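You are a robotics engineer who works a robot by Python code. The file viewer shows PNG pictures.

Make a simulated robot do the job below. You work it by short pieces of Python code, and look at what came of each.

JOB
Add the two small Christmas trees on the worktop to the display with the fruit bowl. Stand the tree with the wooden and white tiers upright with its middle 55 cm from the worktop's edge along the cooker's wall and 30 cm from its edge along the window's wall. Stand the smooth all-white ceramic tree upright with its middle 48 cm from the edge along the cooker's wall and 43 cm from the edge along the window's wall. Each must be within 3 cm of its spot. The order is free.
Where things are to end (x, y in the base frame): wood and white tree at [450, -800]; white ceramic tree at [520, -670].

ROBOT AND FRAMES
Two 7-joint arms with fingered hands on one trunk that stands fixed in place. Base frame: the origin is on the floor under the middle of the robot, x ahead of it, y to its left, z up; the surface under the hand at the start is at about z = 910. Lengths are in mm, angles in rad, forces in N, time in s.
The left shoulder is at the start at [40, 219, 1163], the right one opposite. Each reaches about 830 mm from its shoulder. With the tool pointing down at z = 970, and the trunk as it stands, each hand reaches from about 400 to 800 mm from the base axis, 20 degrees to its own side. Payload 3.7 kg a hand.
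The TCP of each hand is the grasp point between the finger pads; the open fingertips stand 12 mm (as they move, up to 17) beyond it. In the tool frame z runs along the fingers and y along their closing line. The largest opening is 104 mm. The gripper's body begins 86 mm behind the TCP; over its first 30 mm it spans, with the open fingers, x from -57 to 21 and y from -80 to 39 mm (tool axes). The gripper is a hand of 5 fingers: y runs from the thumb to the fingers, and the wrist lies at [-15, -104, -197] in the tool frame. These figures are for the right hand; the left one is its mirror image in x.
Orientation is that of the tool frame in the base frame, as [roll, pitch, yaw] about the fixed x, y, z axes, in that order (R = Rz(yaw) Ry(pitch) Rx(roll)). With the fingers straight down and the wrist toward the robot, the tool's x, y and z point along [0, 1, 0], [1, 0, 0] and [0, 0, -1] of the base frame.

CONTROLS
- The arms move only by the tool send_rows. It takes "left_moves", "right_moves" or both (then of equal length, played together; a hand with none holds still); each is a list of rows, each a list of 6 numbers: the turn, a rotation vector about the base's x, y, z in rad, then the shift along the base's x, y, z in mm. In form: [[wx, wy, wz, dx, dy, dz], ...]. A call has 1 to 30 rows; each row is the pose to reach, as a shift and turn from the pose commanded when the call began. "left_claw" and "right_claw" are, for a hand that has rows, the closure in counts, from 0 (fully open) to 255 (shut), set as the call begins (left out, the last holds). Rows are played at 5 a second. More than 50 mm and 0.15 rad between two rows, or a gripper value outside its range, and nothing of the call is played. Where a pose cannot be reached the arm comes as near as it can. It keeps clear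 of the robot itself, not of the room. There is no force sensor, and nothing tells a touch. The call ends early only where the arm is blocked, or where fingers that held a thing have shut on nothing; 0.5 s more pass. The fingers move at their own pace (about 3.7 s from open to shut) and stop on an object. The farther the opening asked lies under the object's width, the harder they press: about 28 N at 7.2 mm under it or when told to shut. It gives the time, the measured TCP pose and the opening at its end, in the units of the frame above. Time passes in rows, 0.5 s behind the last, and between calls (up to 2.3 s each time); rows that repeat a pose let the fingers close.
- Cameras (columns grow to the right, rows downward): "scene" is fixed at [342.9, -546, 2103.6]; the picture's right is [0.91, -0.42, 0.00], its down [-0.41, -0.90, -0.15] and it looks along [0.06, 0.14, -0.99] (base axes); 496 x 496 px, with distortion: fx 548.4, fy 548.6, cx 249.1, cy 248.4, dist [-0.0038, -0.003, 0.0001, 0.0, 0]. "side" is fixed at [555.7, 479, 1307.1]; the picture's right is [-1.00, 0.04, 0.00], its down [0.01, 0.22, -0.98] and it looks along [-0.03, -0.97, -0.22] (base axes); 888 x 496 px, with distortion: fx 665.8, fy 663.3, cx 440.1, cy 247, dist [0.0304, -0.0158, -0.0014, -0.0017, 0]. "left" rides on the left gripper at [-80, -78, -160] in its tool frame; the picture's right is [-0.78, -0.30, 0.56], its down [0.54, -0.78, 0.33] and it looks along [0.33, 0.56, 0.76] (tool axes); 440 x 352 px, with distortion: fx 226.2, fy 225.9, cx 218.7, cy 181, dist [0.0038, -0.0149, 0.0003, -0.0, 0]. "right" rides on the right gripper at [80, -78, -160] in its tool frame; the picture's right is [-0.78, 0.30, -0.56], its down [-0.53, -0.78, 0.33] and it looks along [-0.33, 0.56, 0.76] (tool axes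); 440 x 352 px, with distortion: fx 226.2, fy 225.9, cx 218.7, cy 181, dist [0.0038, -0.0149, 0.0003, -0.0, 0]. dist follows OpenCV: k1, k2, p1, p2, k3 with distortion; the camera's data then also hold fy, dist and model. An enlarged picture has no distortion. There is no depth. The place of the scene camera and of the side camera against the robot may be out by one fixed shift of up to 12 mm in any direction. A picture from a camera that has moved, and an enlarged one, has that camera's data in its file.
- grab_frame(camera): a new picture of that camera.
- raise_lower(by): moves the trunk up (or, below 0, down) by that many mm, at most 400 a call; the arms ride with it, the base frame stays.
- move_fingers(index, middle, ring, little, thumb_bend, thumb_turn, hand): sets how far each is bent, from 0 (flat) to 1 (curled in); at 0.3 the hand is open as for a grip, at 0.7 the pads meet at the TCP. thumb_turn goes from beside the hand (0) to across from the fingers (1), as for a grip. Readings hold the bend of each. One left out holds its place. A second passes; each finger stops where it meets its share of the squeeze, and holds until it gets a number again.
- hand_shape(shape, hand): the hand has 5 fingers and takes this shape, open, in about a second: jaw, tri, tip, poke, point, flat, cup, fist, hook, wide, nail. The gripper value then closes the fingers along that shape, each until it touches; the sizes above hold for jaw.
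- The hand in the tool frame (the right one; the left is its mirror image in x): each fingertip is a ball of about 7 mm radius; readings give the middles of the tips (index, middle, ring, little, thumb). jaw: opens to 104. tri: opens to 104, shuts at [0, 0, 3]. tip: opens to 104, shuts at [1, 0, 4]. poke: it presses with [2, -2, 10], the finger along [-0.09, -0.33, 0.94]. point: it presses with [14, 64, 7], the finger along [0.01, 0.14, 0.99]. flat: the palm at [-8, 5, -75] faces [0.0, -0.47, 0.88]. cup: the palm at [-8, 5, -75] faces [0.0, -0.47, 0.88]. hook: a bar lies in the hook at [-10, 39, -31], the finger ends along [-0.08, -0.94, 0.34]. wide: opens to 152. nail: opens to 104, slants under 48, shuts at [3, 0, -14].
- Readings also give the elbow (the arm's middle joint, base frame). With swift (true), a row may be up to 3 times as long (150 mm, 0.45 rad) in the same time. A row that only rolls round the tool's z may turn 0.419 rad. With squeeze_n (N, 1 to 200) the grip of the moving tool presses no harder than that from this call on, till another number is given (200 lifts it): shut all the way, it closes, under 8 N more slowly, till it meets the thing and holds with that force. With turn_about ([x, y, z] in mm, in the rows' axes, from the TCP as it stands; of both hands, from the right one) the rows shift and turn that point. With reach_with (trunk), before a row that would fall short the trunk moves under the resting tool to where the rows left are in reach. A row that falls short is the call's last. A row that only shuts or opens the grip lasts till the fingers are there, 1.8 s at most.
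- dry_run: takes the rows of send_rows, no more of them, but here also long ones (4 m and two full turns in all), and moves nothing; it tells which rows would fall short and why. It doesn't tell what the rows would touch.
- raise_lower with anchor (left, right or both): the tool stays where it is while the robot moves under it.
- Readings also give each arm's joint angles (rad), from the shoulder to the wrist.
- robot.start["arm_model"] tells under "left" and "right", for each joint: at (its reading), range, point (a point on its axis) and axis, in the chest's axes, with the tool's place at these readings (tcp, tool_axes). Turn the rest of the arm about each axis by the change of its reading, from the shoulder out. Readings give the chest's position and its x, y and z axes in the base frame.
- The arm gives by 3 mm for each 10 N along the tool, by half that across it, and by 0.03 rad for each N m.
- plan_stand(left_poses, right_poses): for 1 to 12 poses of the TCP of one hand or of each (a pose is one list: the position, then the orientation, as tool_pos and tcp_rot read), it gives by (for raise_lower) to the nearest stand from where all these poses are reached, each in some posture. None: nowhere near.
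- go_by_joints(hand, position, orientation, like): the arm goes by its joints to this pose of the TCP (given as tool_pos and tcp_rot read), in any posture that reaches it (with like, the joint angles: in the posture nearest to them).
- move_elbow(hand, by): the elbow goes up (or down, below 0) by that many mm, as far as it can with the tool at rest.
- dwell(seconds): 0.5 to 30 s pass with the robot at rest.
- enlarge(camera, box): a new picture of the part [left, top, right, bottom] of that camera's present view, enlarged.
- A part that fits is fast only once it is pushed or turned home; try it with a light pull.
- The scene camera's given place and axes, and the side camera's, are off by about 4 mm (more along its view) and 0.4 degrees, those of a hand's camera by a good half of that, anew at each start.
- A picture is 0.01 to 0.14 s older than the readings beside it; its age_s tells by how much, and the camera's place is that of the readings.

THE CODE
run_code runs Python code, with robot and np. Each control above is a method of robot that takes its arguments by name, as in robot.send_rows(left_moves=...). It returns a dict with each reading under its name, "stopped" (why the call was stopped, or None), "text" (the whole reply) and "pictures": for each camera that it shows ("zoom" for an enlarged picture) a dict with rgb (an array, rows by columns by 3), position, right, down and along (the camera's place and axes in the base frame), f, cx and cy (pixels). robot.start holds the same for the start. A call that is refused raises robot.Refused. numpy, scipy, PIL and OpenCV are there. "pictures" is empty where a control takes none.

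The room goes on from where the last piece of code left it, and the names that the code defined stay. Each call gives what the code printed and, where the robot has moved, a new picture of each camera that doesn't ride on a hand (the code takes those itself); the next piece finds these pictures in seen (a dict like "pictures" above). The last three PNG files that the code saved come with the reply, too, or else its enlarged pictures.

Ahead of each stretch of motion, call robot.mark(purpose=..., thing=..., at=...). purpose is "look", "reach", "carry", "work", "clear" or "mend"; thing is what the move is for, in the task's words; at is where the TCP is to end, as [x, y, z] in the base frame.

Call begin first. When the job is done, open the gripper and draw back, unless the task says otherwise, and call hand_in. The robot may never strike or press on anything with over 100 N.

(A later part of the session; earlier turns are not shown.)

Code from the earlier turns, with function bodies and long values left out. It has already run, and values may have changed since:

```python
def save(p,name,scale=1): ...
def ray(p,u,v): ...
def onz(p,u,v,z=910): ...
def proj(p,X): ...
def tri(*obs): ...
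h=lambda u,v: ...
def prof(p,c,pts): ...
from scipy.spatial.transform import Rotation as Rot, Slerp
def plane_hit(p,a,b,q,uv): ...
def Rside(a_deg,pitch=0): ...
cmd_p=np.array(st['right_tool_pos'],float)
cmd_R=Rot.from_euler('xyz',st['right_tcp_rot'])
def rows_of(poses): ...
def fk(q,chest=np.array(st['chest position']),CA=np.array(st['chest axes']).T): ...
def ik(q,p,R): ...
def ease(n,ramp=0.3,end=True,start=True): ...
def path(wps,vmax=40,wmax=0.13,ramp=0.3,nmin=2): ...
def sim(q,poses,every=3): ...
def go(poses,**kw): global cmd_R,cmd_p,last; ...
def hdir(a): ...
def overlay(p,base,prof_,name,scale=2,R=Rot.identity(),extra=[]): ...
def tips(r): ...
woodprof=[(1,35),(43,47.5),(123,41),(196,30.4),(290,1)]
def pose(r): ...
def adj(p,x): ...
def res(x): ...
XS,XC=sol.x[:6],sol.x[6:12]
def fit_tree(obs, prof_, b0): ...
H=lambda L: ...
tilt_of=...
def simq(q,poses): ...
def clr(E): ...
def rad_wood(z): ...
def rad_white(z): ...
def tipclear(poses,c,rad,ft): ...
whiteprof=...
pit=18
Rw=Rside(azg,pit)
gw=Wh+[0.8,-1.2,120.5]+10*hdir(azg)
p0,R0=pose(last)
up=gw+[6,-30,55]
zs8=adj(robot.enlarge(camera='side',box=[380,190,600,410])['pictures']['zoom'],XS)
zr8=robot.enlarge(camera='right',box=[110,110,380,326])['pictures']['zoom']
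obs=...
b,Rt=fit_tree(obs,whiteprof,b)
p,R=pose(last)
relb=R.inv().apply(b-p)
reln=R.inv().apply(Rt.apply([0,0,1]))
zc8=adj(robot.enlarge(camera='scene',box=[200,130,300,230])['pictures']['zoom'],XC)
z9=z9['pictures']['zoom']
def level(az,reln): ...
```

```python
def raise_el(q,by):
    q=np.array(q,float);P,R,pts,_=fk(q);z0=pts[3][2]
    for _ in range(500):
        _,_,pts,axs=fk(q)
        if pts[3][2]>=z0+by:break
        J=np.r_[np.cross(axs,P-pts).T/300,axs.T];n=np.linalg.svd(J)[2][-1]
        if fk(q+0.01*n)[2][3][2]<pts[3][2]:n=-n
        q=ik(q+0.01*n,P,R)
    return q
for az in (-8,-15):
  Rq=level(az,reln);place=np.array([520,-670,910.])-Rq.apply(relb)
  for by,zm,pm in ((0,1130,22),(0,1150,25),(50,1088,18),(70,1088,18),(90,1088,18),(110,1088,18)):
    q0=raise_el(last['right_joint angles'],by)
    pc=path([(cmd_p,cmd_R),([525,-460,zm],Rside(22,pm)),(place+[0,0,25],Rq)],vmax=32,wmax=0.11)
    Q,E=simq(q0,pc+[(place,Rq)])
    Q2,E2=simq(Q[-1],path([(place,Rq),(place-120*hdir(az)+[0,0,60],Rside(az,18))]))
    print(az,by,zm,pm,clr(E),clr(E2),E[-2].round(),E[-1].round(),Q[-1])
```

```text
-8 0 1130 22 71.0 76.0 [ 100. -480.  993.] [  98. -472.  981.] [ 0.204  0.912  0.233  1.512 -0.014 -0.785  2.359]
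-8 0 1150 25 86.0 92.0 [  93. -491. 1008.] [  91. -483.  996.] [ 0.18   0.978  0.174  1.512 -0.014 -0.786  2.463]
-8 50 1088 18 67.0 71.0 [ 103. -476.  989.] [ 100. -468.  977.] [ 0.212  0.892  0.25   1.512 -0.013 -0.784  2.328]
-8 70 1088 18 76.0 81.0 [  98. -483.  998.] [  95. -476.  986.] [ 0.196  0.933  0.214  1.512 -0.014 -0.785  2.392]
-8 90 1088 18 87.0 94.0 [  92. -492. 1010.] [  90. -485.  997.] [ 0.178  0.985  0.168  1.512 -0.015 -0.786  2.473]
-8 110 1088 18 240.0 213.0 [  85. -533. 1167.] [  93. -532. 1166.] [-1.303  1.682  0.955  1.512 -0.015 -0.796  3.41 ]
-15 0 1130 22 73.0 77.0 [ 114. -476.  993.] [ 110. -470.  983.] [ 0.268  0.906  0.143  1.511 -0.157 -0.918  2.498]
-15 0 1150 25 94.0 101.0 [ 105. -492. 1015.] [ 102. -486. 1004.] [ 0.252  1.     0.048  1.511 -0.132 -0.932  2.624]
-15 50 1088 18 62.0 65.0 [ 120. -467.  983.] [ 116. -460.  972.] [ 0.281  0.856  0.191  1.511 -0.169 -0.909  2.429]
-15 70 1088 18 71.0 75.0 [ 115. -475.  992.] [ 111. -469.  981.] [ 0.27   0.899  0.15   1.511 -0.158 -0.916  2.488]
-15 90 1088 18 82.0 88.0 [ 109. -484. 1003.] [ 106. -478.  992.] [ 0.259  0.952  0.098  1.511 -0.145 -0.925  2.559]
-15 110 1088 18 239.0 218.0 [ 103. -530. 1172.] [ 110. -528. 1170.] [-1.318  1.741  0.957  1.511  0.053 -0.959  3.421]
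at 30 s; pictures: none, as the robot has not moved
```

```python
azp=-13
Rq=level(azp,reln);place=np.array([520,-670,910.])-Rq.apply(relb)
pc=path([(cmd_p,cmd_R),([525,-460,1150],Rside(22,25)),(place+[0,0,35],Rq)],vmax=32,wmax=0.11)
Q,E=simq(last['right_joint angles'],pc);print(len(pc),clr(E),E[-1],Q[-1])
d=robot.dry_run(right_moves=rows_of(pc))['text'];print(d)
if d.startswith('every row') and clr(E)>100:
    robot.mark(purpose='carry',thing='white ceramic tree',at=place.tolist())
    go(pc)
    p,R=pose(last);b=p+R.apply(relb);Rt=tilt_of(R.apply(reln));print(b,np.degrees(Rt.as_rotvec()))
    zs9=adj(robot.enlarge(camera='side',box=[360,175,520,340])['pictures']['zoom'],XS)
    zr9=robot.enlarge(camera='right',box=[110,110,380,326])['pictures']['zoom']
    zc9=adj(robot.enlarge(camera='scene',box=[270,300,430,460])['pictures']['zoom'],XC)
    overlay(zr9,b,whiteprof,'a.png',2,R=Rt);overlay(zs9,b,whiteprof,'b.png',2,R=Rt);overlay(zc9,b,whiteprof,'c.png',2,R=Rt)
```

```text
18 109.0 [ 101.763 -494.41  1018.676] [ 0.275  1.05   0.076  1.543 -0.024 -0.946  2.538]
every row is in reach
right fingertips at the last pose, as now bent (base frame): [[549.0, -682.0, 1080.0], [545.0, -688.0, 1064.0], [539.0, -688.0, 1047.0], [522.0, -702.0, 1034.0], [551.0, -661.0, 1078.0]]
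stopped None
time_s: 34.2
right_tool_pos: [547.7, -673.0, 1076.5]
right_tcp_rot: [-2.639, -1.379, -0.725]
right_finger_gap: 21.5
right_shape: jaw
right_bend: [0.7, 0.64, 0.62, 0.49, 0.62, 1.0]
right_fingertips: [[5.4, 8.6, 3.5], [-11.4, 16.4, 1.6], [-28.5, 19.2, -0.5], [-41.7, 36.3, -12.0], [0.1, -11.7, 1.2]]
right_joint angles: [0.258, 1.056, 0.089, 1.578, -0.03, -0.97, 2.546]
right_elbow: [99.2, -494.1, 1022.0]
right joints allow a turn about the tool's z of: [2.967, -1.047]
trunk travel left (down, up): [-400.0, 71.0]
chest position: [2.1, -3.0, 1162.4]
chest axes: [[1.0, 0.0, -0.002], [0.0, 1.0, 0.0031], [0.002, -0.0031, 1.0]]
[ 518.367 -669.458  946.855] [-0.13  -0.108  0.   ]
at 34 s; pictures: scene, side, a.png, b.png, c.png
```

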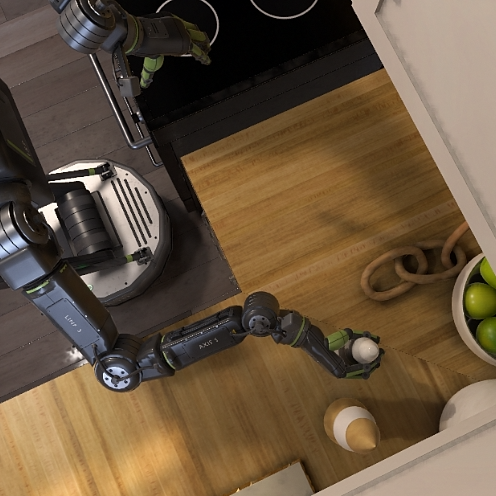

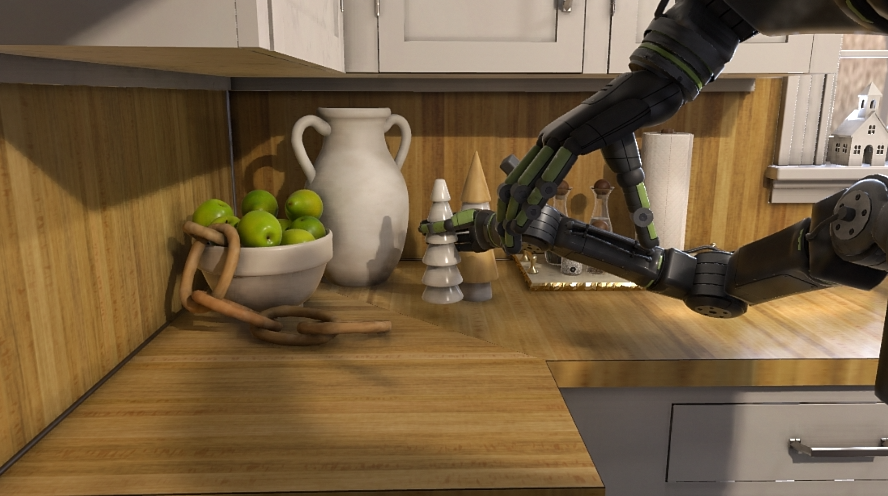

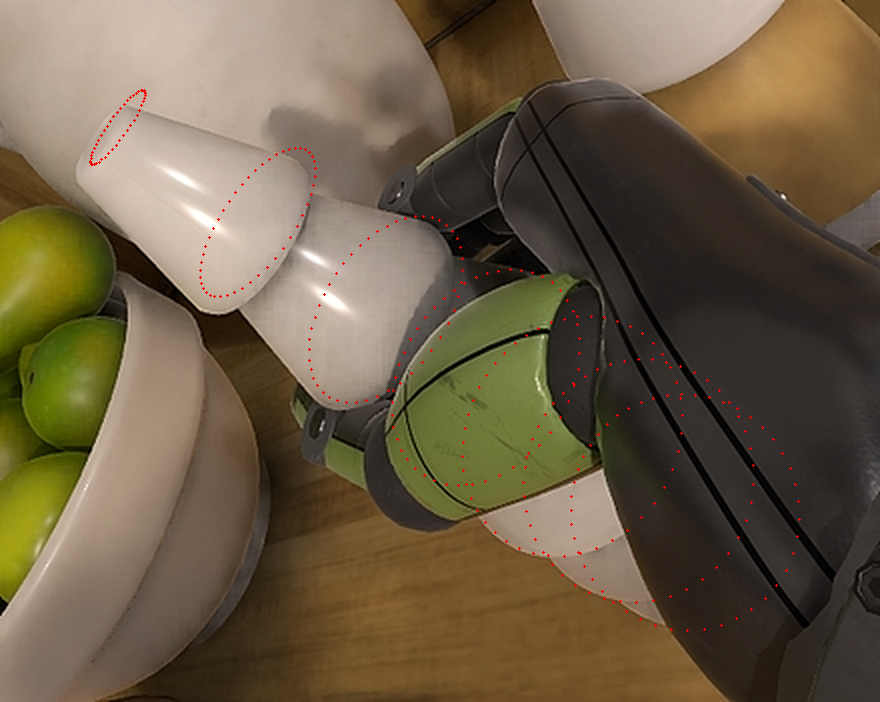

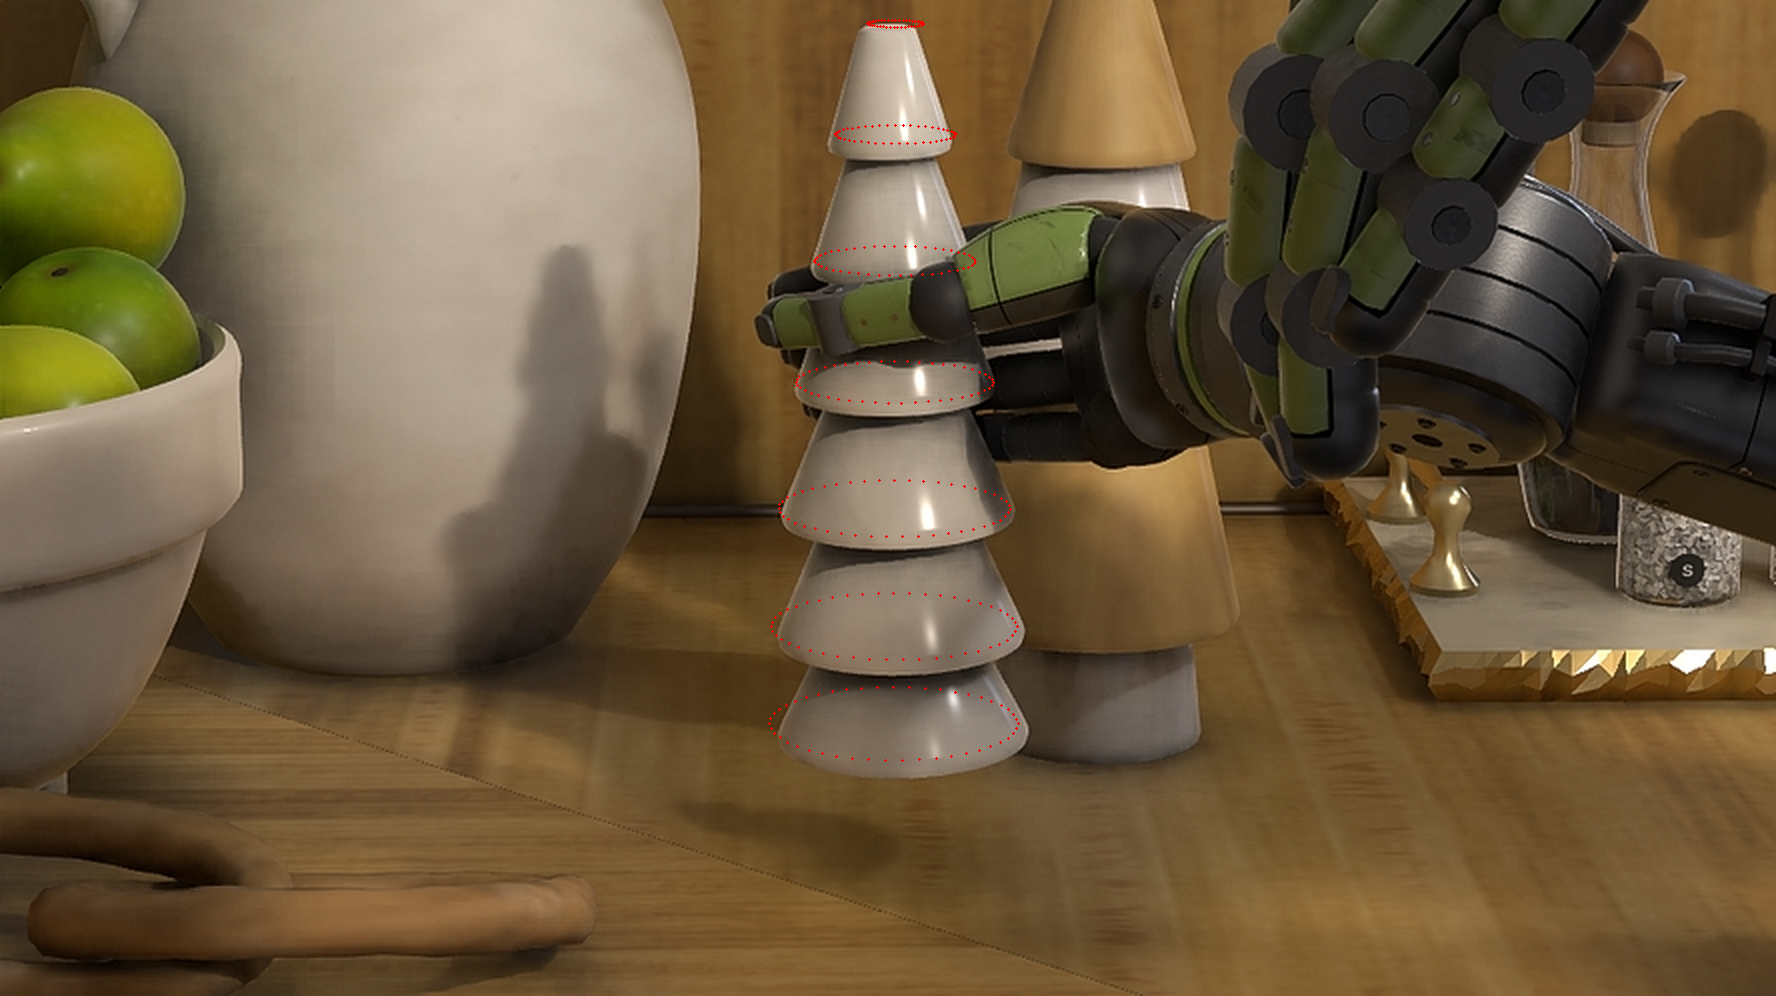

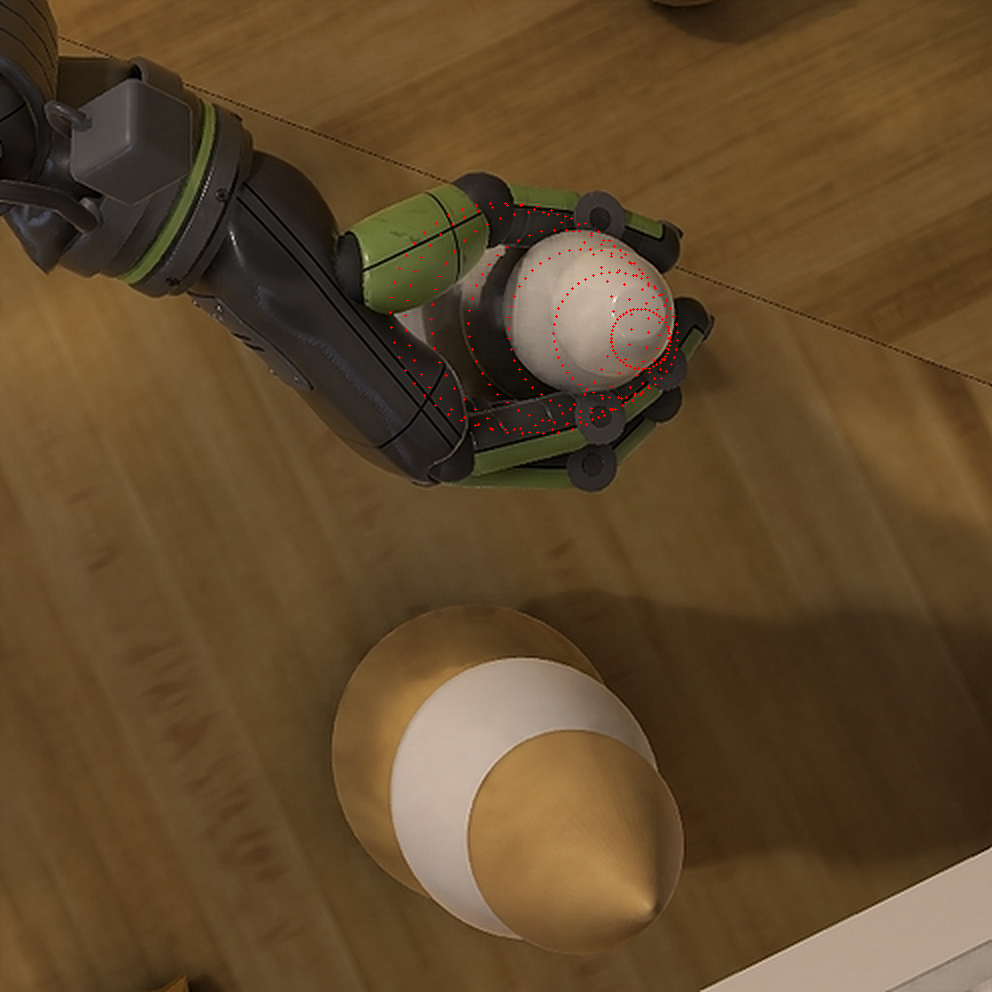

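```python
obs=[(zs9,0,H([(778,733),(1028,732)])),(zs9,1,H([(777,635),(1025,634)])),(zs9,2,H([(782,516),(1015,514)])),(zs9,3,H([(797,392),(992,390)])),(zs9,4,H([(813,268)])),(zs9,5,H([(828,146),(952,144)])),(zs9,'tip',H([(889,26)])),
(zr9,6,H([(77,175),(130,106)])),(zr9,5,H([(218,315),(200,309),(311,188),(302,166)])),(zr9,4,H([(342,410),(320,403),(454,262),(442,235)])),(zr9,2,H([(512,543),(562,557)])),(zr9,1,H([(580,585),(612,599)])),(zr9,0,H([(642,617),(662,624)]))]
b,Rt=fit_tree(obs,whiteprof,b)
p,R=pose(last);relb=R.inv().apply(b-p);reln=R.inv().apply(Rt.apply([0,0,1]))
Rq2=Rt.inv()*cmd_R
place=np.array([520.5,-670,906.])-(Rt.inv()*R).apply(relb)+(cmd_p-p)
sl=Slerp([0,1],Rot.concatenate([cmd_R,Rq2]))
pd=[(cmd_p+(place-cmd_p)*np.array([min(1,s*1.35)]*2+[s]),sl(min(1,s*1.35))) for s in (0.15,0.42,0.68,0.84,0.94,1.0)]
Q,E=simq(last['right_joint angles'],pd);print(place,place-cmd_p,clr(E))
if clr(E)>84 and Rt.magnitude()<0.06 and abs(place[2]-cmd_p[2]+39)<4:
    robot.mark(purpose='carry',thing='white ceramic tree',at=place.tolist())
    go(pd)
    zs10=adj(robot.enlarge(camera='side',box=[360,175,520,340])['pictures']['zoom'],XS)
    zr10=robot.enlarge(camera='right',box=[110,110,380,326])['pictures']['zoom']
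    overlay(zr10,[520,-670,908],whiteprof,'a.png',2);overlay(zs10,[520,-670,908],whiteprof,'b.png',2)
```

```text
base [ 515.391 -669.343  945.955] tilt deg [-0.954  1.344] rms 0.7038166822861268
[ 551.631 -676.562 1035.269] [  2.04   -2.835 -39.312] 89.0
stopped None
time_s: 35.8
right_tool_pos: [549.7, -675.2, 1037.8]
right_tcp_rot: [-2.517, -1.386, -0.843]
right_finger_gap: 20.9
right_shape: jaw
right_bend: [0.7, 0.65, 0.63, 0.5, 0.62, 1.0]
right_fingertips: [[7.0, 9.1, 3.0], [-11.0, 14.4, 2.2], [-27.9, 17.1, -1.0], [-42.0, 36.1, -12.9], [0.5, -11.7, 1.3]]
right_joint angles: [0.222, 0.969, 0.117, 1.527, -0.12, -0.887, 2.583]
right_elbow: [99.0, -480.0, 995.4]
right joints allow a turn about the tool's z of: [2.967, -0.873]
trunk travel left (down, up): [-400.0, 71.0]
chest position: [3.4, -3.1, 1164.0]
chest axes: [[1.0, 0.0, -0.0016], [0.0, 1.0, 0.0024], [0.0016, -0.0024, 1.0]]
at 36 s; pictures: scene, side, a.png, b.png
```

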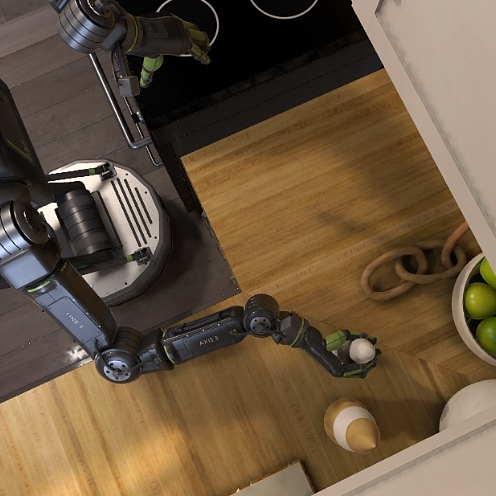

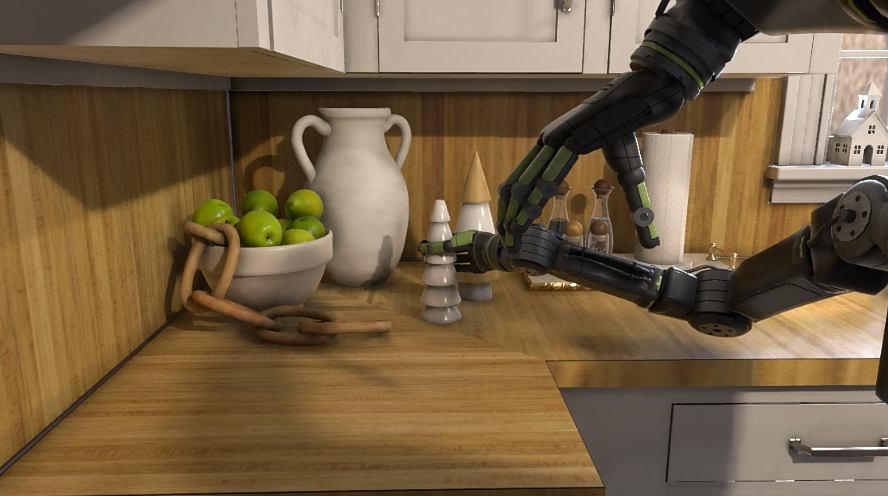

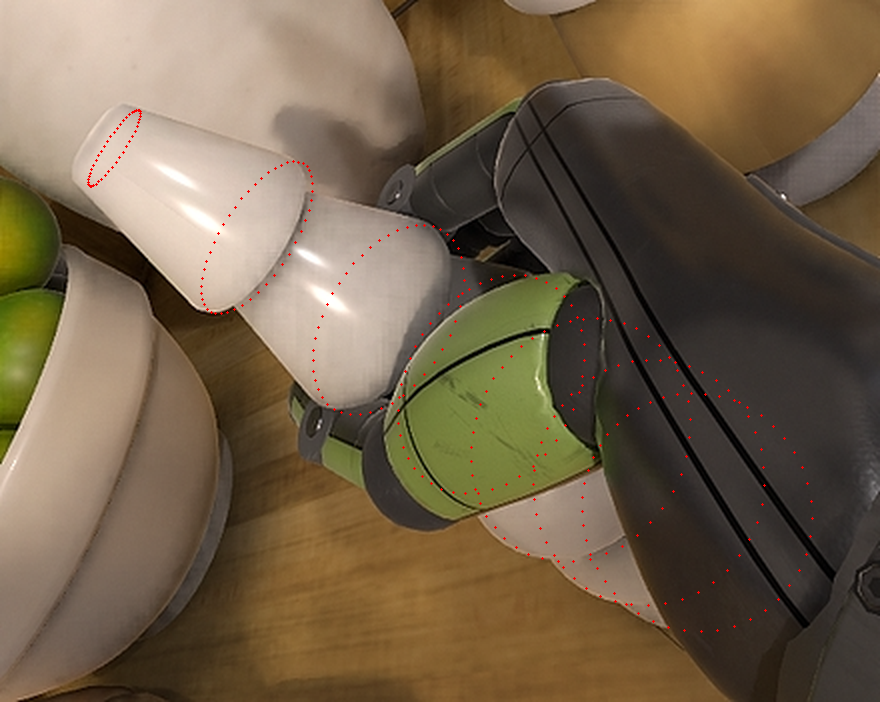

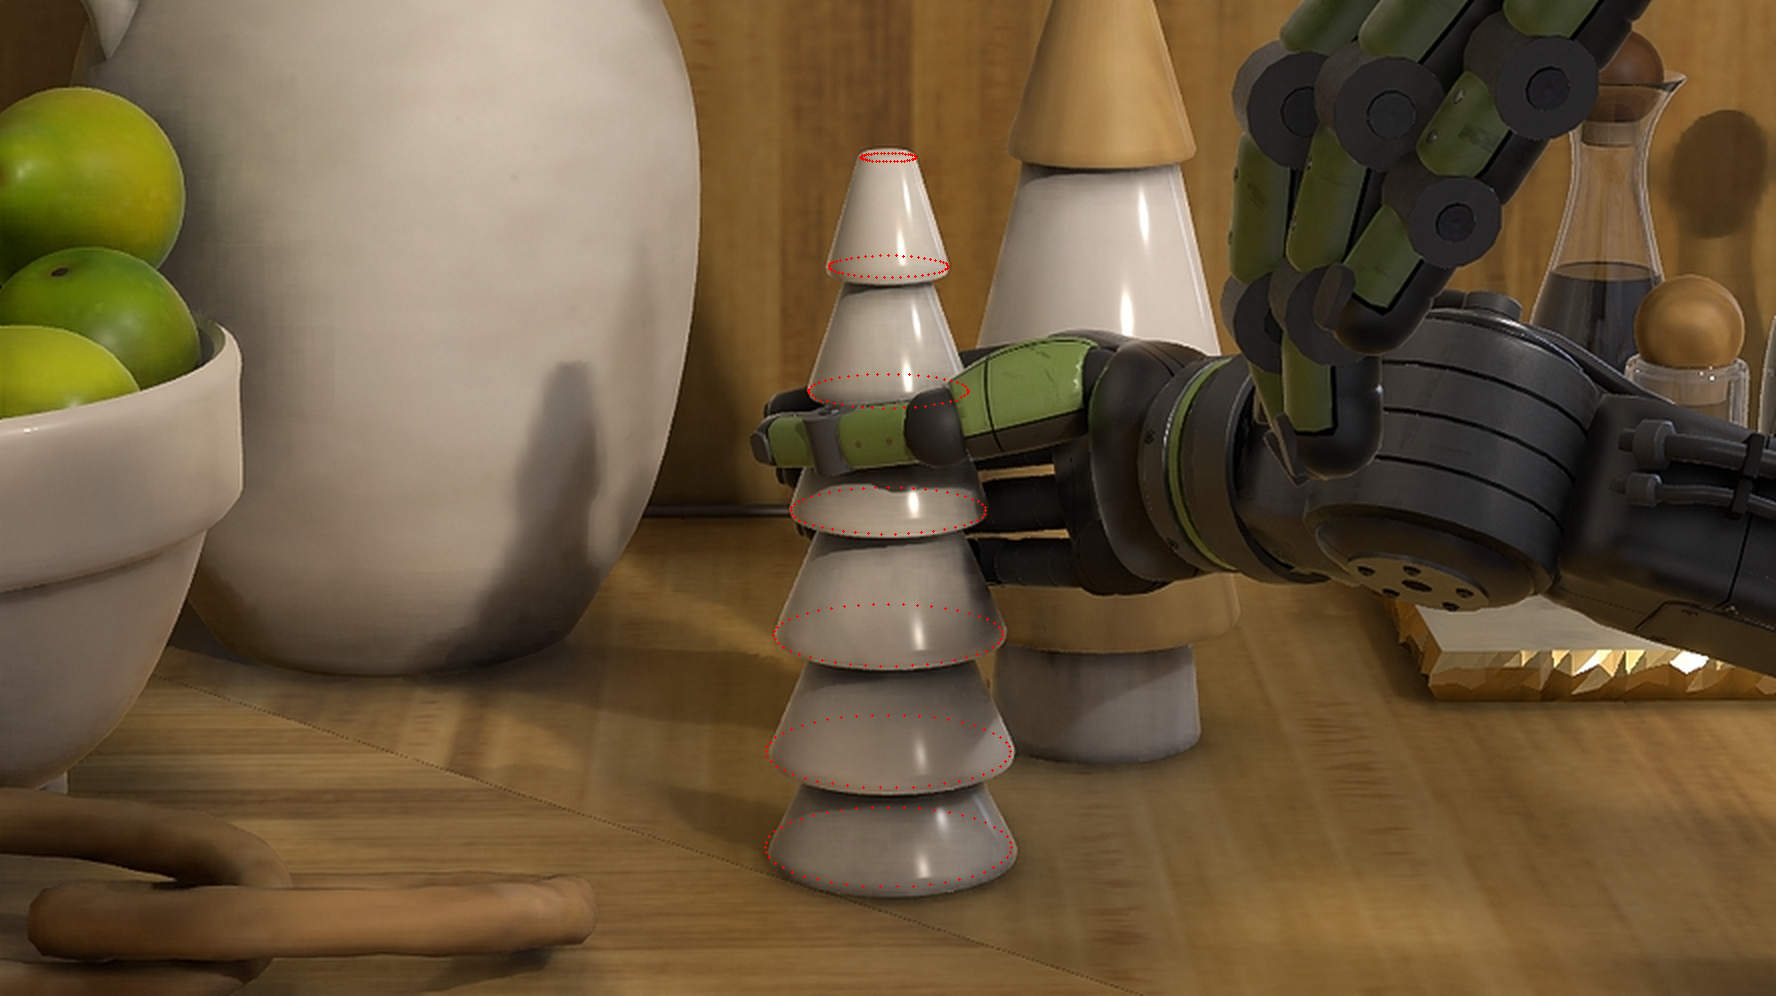

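```python
end=np.array([400,-580,1150.])
robot.mark(purpose='clear',thing='white ceramic tree',at=end.tolist())
go([(cmd_p,cmd_R)],right_claw=0)
pr=path([(cmd_p,cmd_R),(cmd_p-100*hdir(-14)+[0,0,55],Rside(-13,16)),(end,Rside(-8,22))],vmax=32)
Q,E=simq(last['right_joint angles'],pr)
ft=np.array(list(last['right_fingertips'])+[[6,60,-35],[-11,67,-35],[-28,67,-35],[-45,62,-45],[-50,35,-85],[0,35,-85],[0,-55,-25]])
print(clr(E),tipclear([(cmd_p,cmd_R)]+pr,[448,-797],rad_wood,ft),tipclear([(cmd_p,cmd_R)]+pr,[520,-670],rad_white,ft))
zc10=adj(robot.enlarge(camera='scene',box=[270,300,430,460])['pictures']['zoom'],XC)
overlay(zc10,[520,-670,910],whiteprof,'c.png',2)
print(robot.dry_run(right_moves=rows_of(pr))['text'])
```

```text
stopped None
time_s: 37.3
right_tool_pos: [551.6, -674.0, 1036.9]
right_tcp_rot: [-2.473, -1.38, -0.887]
right_finger_gap: 101.5
right_shape: jaw
right_bend: [0.31, 0.3, 0.3, 0.31, 0.3, 0.97]
right_fingertips: [[5.6, 58.7, 2.5], [-12.0, 60.0, 3.7], [-27.6, 58.7, -0.4], [-43.2, 57.5, -19.6], [0.1, -59.0, 1.3]]
right_joint angles: [0.223, 0.965, 0.117, 1.524, -0.117, -0.887, 2.585]
right_elbow: [96.6, -483.9, 995.1]
right joints allow a turn about the tool's z of: [2.967, -0.873]
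trunk travel left (down, up): [-400.0, 71.0]
chest position: [3.5, -3.2, 1164.0]
chest axes: [[1.0, 0.0, -0.0016], [0.0, 1.0, 0.0025], [0.0016, -0.0025, 1.0]]
87.0 21.221281890212822 11.368556912908147
every row is in reach
right fingertips at the last pose, as now bent (base frame): [[396.0, -637.0, 1156.0], [390.0, -637.0, 1140.0], [380.0, -635.0, 1126.0], [357.0, -630.0, 1120.0], [409.0, -520.0, 1151.0]]
at 37 s; pictures: scene, side, c.png
```

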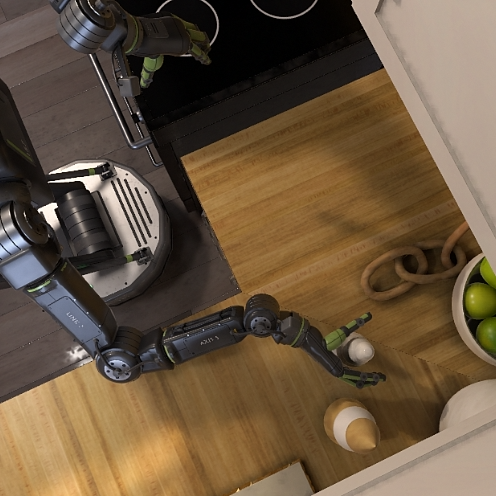

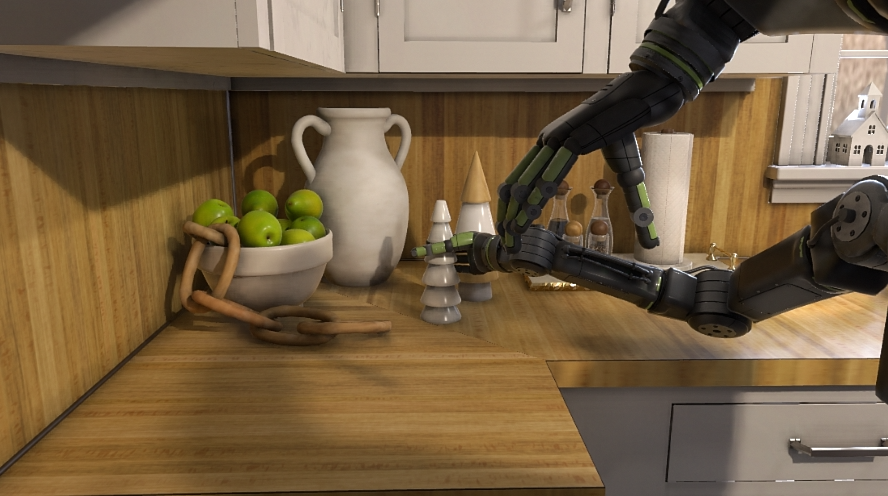

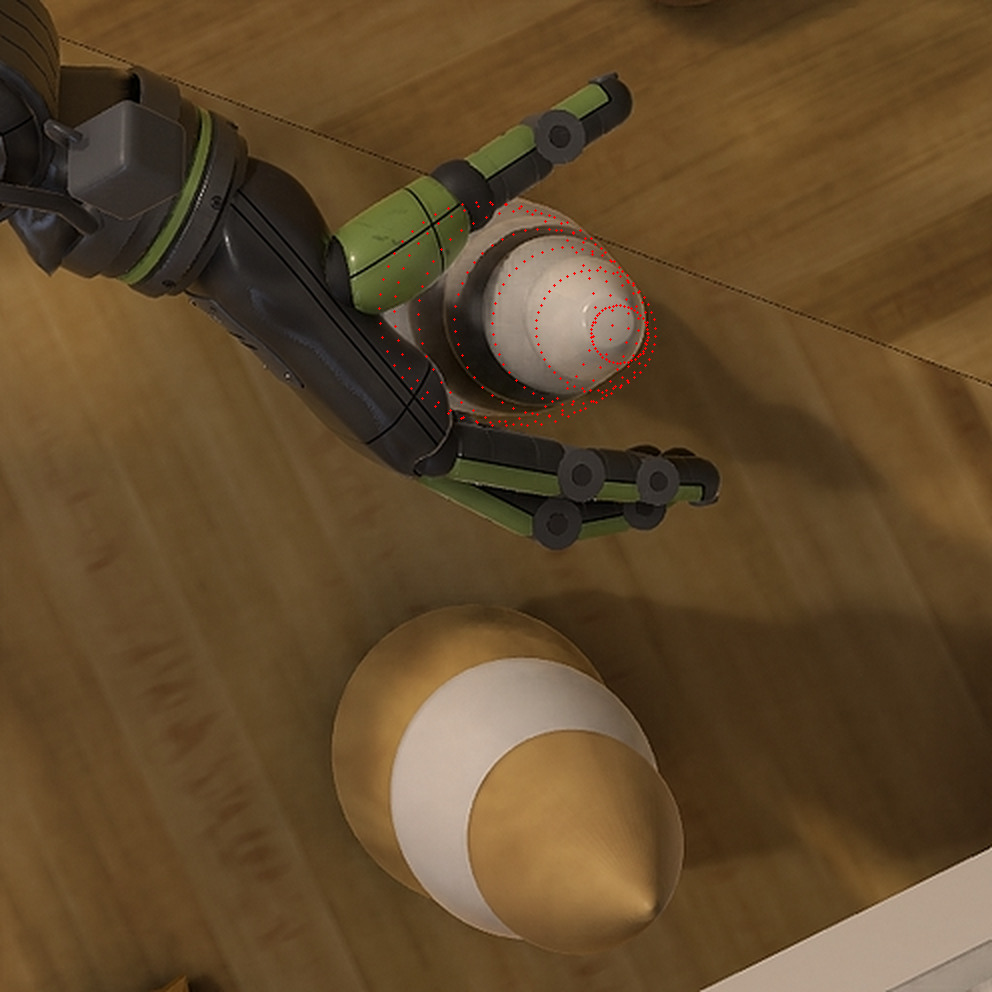

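```python
end=np.array([390,-600,1160.])
pr=path([(cmd_p,cmd_R),(cmd_p-110*hdir(-14)+[0,0,75],Rside(-13,17)),(end,Rside(-10,22))],vmax=32)
Q,E=simq(last['right_joint angles'],pr)
c1,c2=tipclear([(cmd_p,cmd_R)]+pr,[448,-797],rad_wood,ft),tipclear([(cmd_p,cmd_R)]+pr,[520,-670],rad_white,ft)
d=robot.dry_run(right_moves=rows_of(pr))['text']
print(clr(E),c1,c2,d)
if clr(E)>82 and c1>15 and c2>10 and d.startswith('every row'):
    robot.mark(purpose='clear',thing='white ceramic tree',at=end.tolist())
    go(pr)
    zc11=adj(robot.enlarge(camera='scene',box=[270,300,430,460])['pictures']['zoom'],XC)
    zs11=adj(robot.enlarge(camera='side',box=[360,140,540,340])['pictures']['zoom'],XS)
    overlay(zc11,[450,-800,910],woodprof,'a.png',2,extra=[[520,-670,1124]]);overlay(zs11,[520,-670,908],whiteprof,'b.png',2,extra=[[450,-800,1200]])
```

```text
88.0 20.93809674810897 11.368556912908147 every row is in reach
right fingertips at the last pose, as now bent (base frame): [[384.0, -657.0, 1166.0], [378.0, -656.0, 1150.0], [368.0, -655.0, 1136.0], [345.0, -648.0, 1130.0], [401.0, -540.0, 1161.0]]
stopped None
time_s: 39.7
right_tool_pos: [388.1, -597.9, 1162.2]
right_tcp_rot: [3.14, -1.18, -0.17]
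right_finger_gap: 101.5
right_shape: jaw
right_bend: [0.31, 0.3, 0.3, 0.3, 0.3, 0.97]
right_fingertips: [[5.6, 58.7, 2.5], [-12.0, 60.0, 3.7], [-27.6, 58.7, -0.4], [-43.1, 56.6, -19.5], [0.1, -59.0, 1.3]]
right_joint angles: [-0.325, 1.07, 0.965, 2.224, 0.426, -1.489, 2.072]
right_elbow: [7.8, -504.6, 1028.0]
right joints allow a turn about the tool's z of: [1.222, -6.283]
trunk travel left (down, up): [-400.0, 71.0]
chest position: [1.1, -1.6, 1161.4]
chest axes: [[1.0, 0.0, -0.0009], [0.0, 1.0, 0.0024], [0.0009, -0.0024, 1.0]]
at 40 s; pictures: scene, side, a.png, b.png
```

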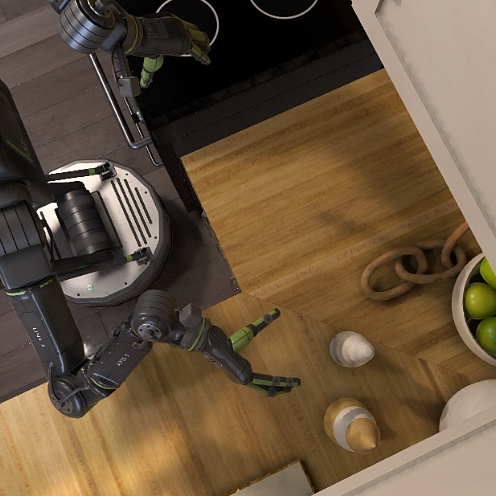

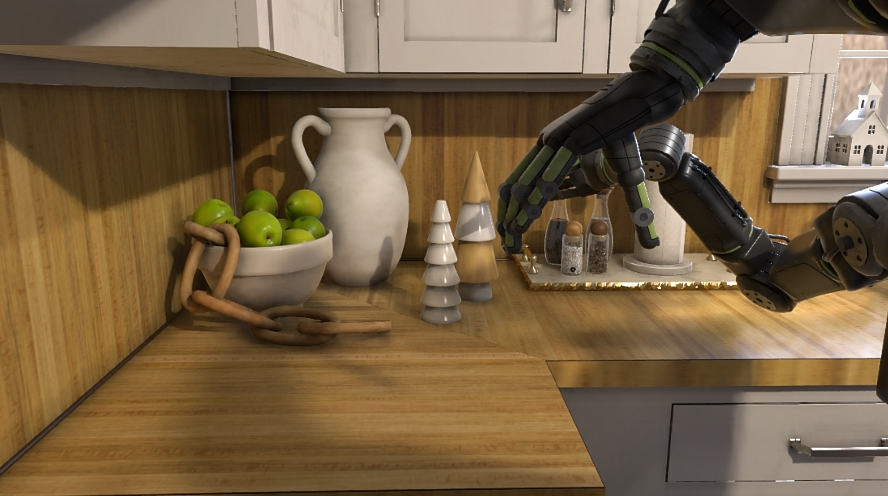

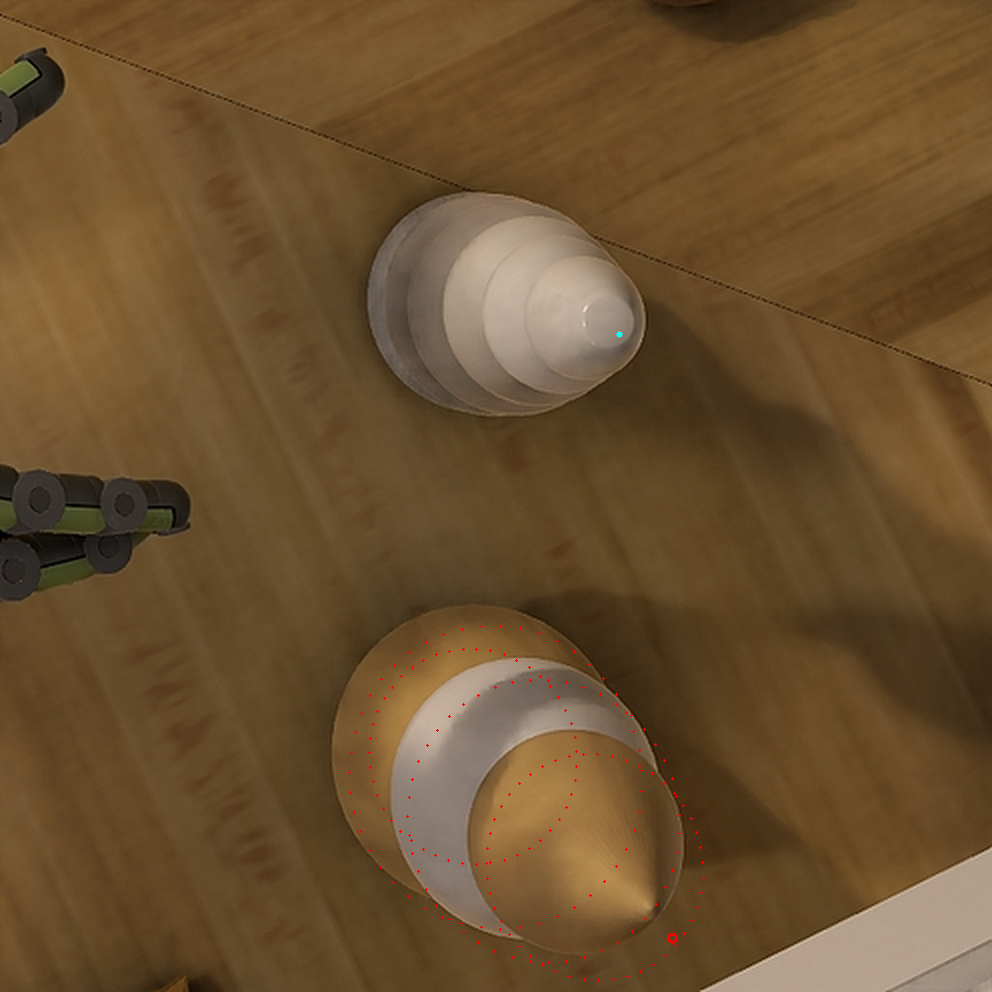

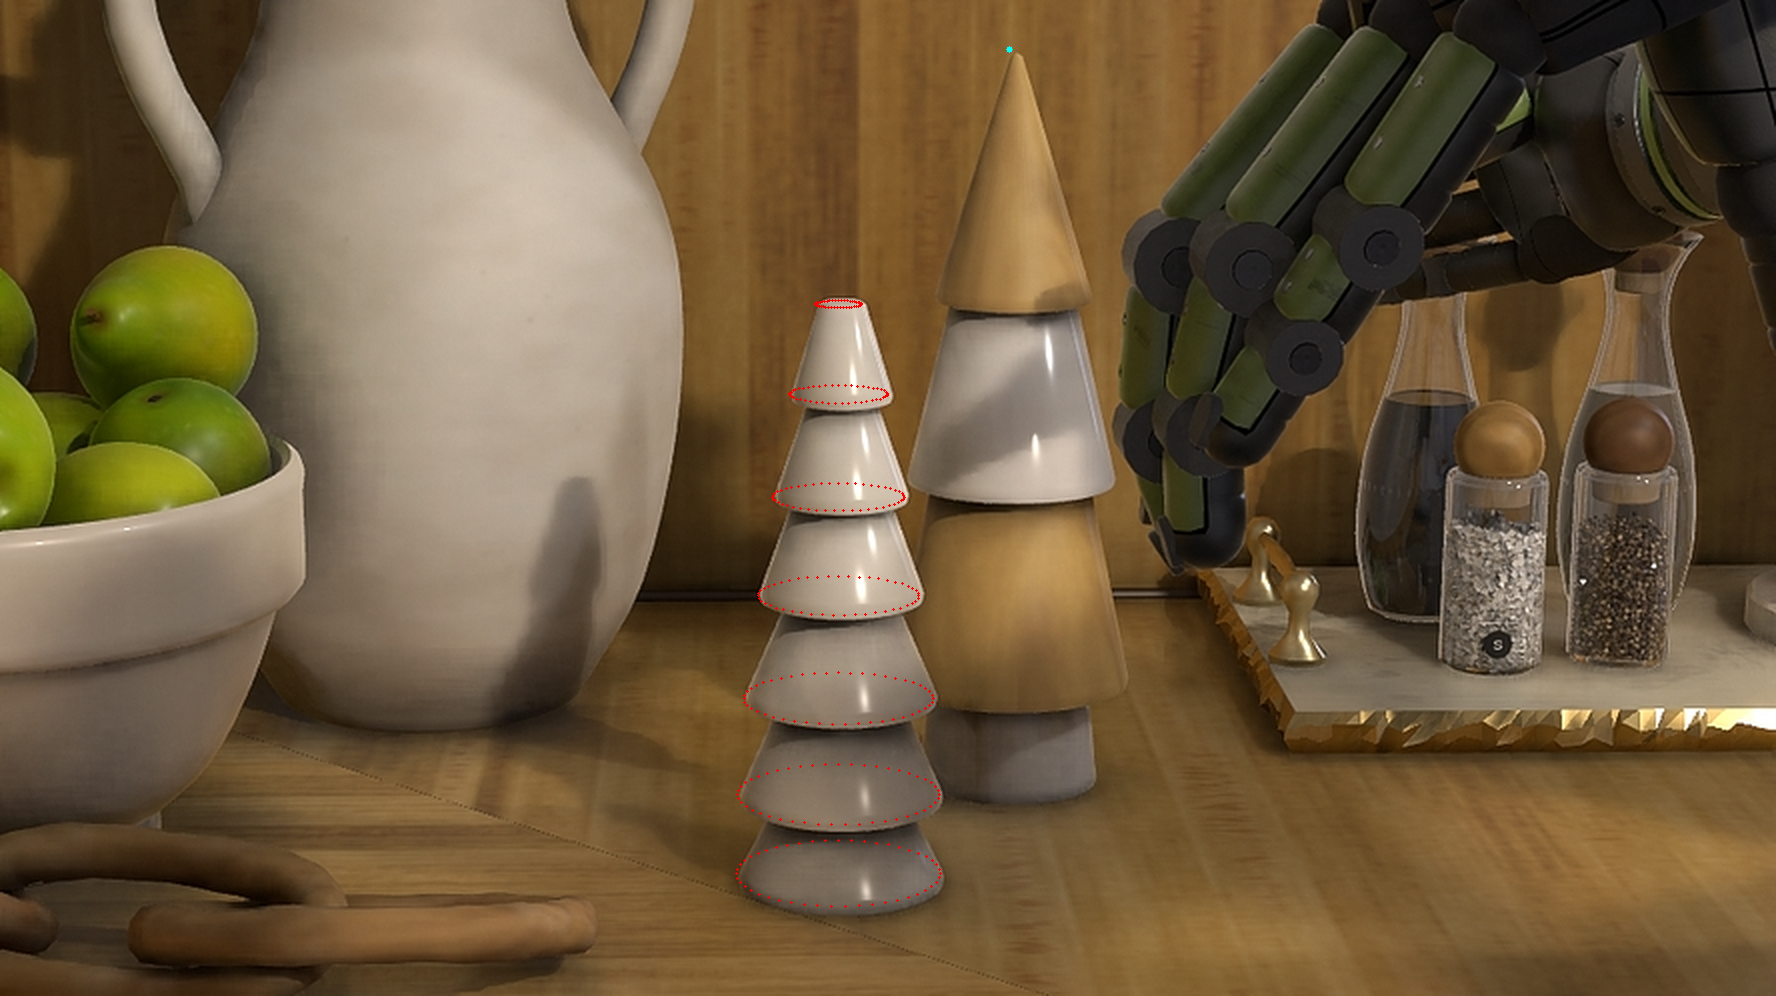

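```python
for nm,a,c,t in (('wood',(1018,54),(651,910),(450,-800)),('white',(841,302),(607,321),(520,-670))):
    X,e=tri((zs11,*h(*a)),(zc11,*h(*c)));print(nm,X,e,np.linalg.norm(X[:2]-t))
```

```text
wood [ 447.725 -791.989 1198.893] [0.6231115299863036, 0.6231115299863268] 8.327422925074206
white [ 518.921 -665.48  1123.307] [0.27705449012882594, 0.27705449012877165] 4.6470537030901236
at 40 s; pictures: none, as the robot has not moved
```

Request:
hand_in()

```text
Handed in.
```

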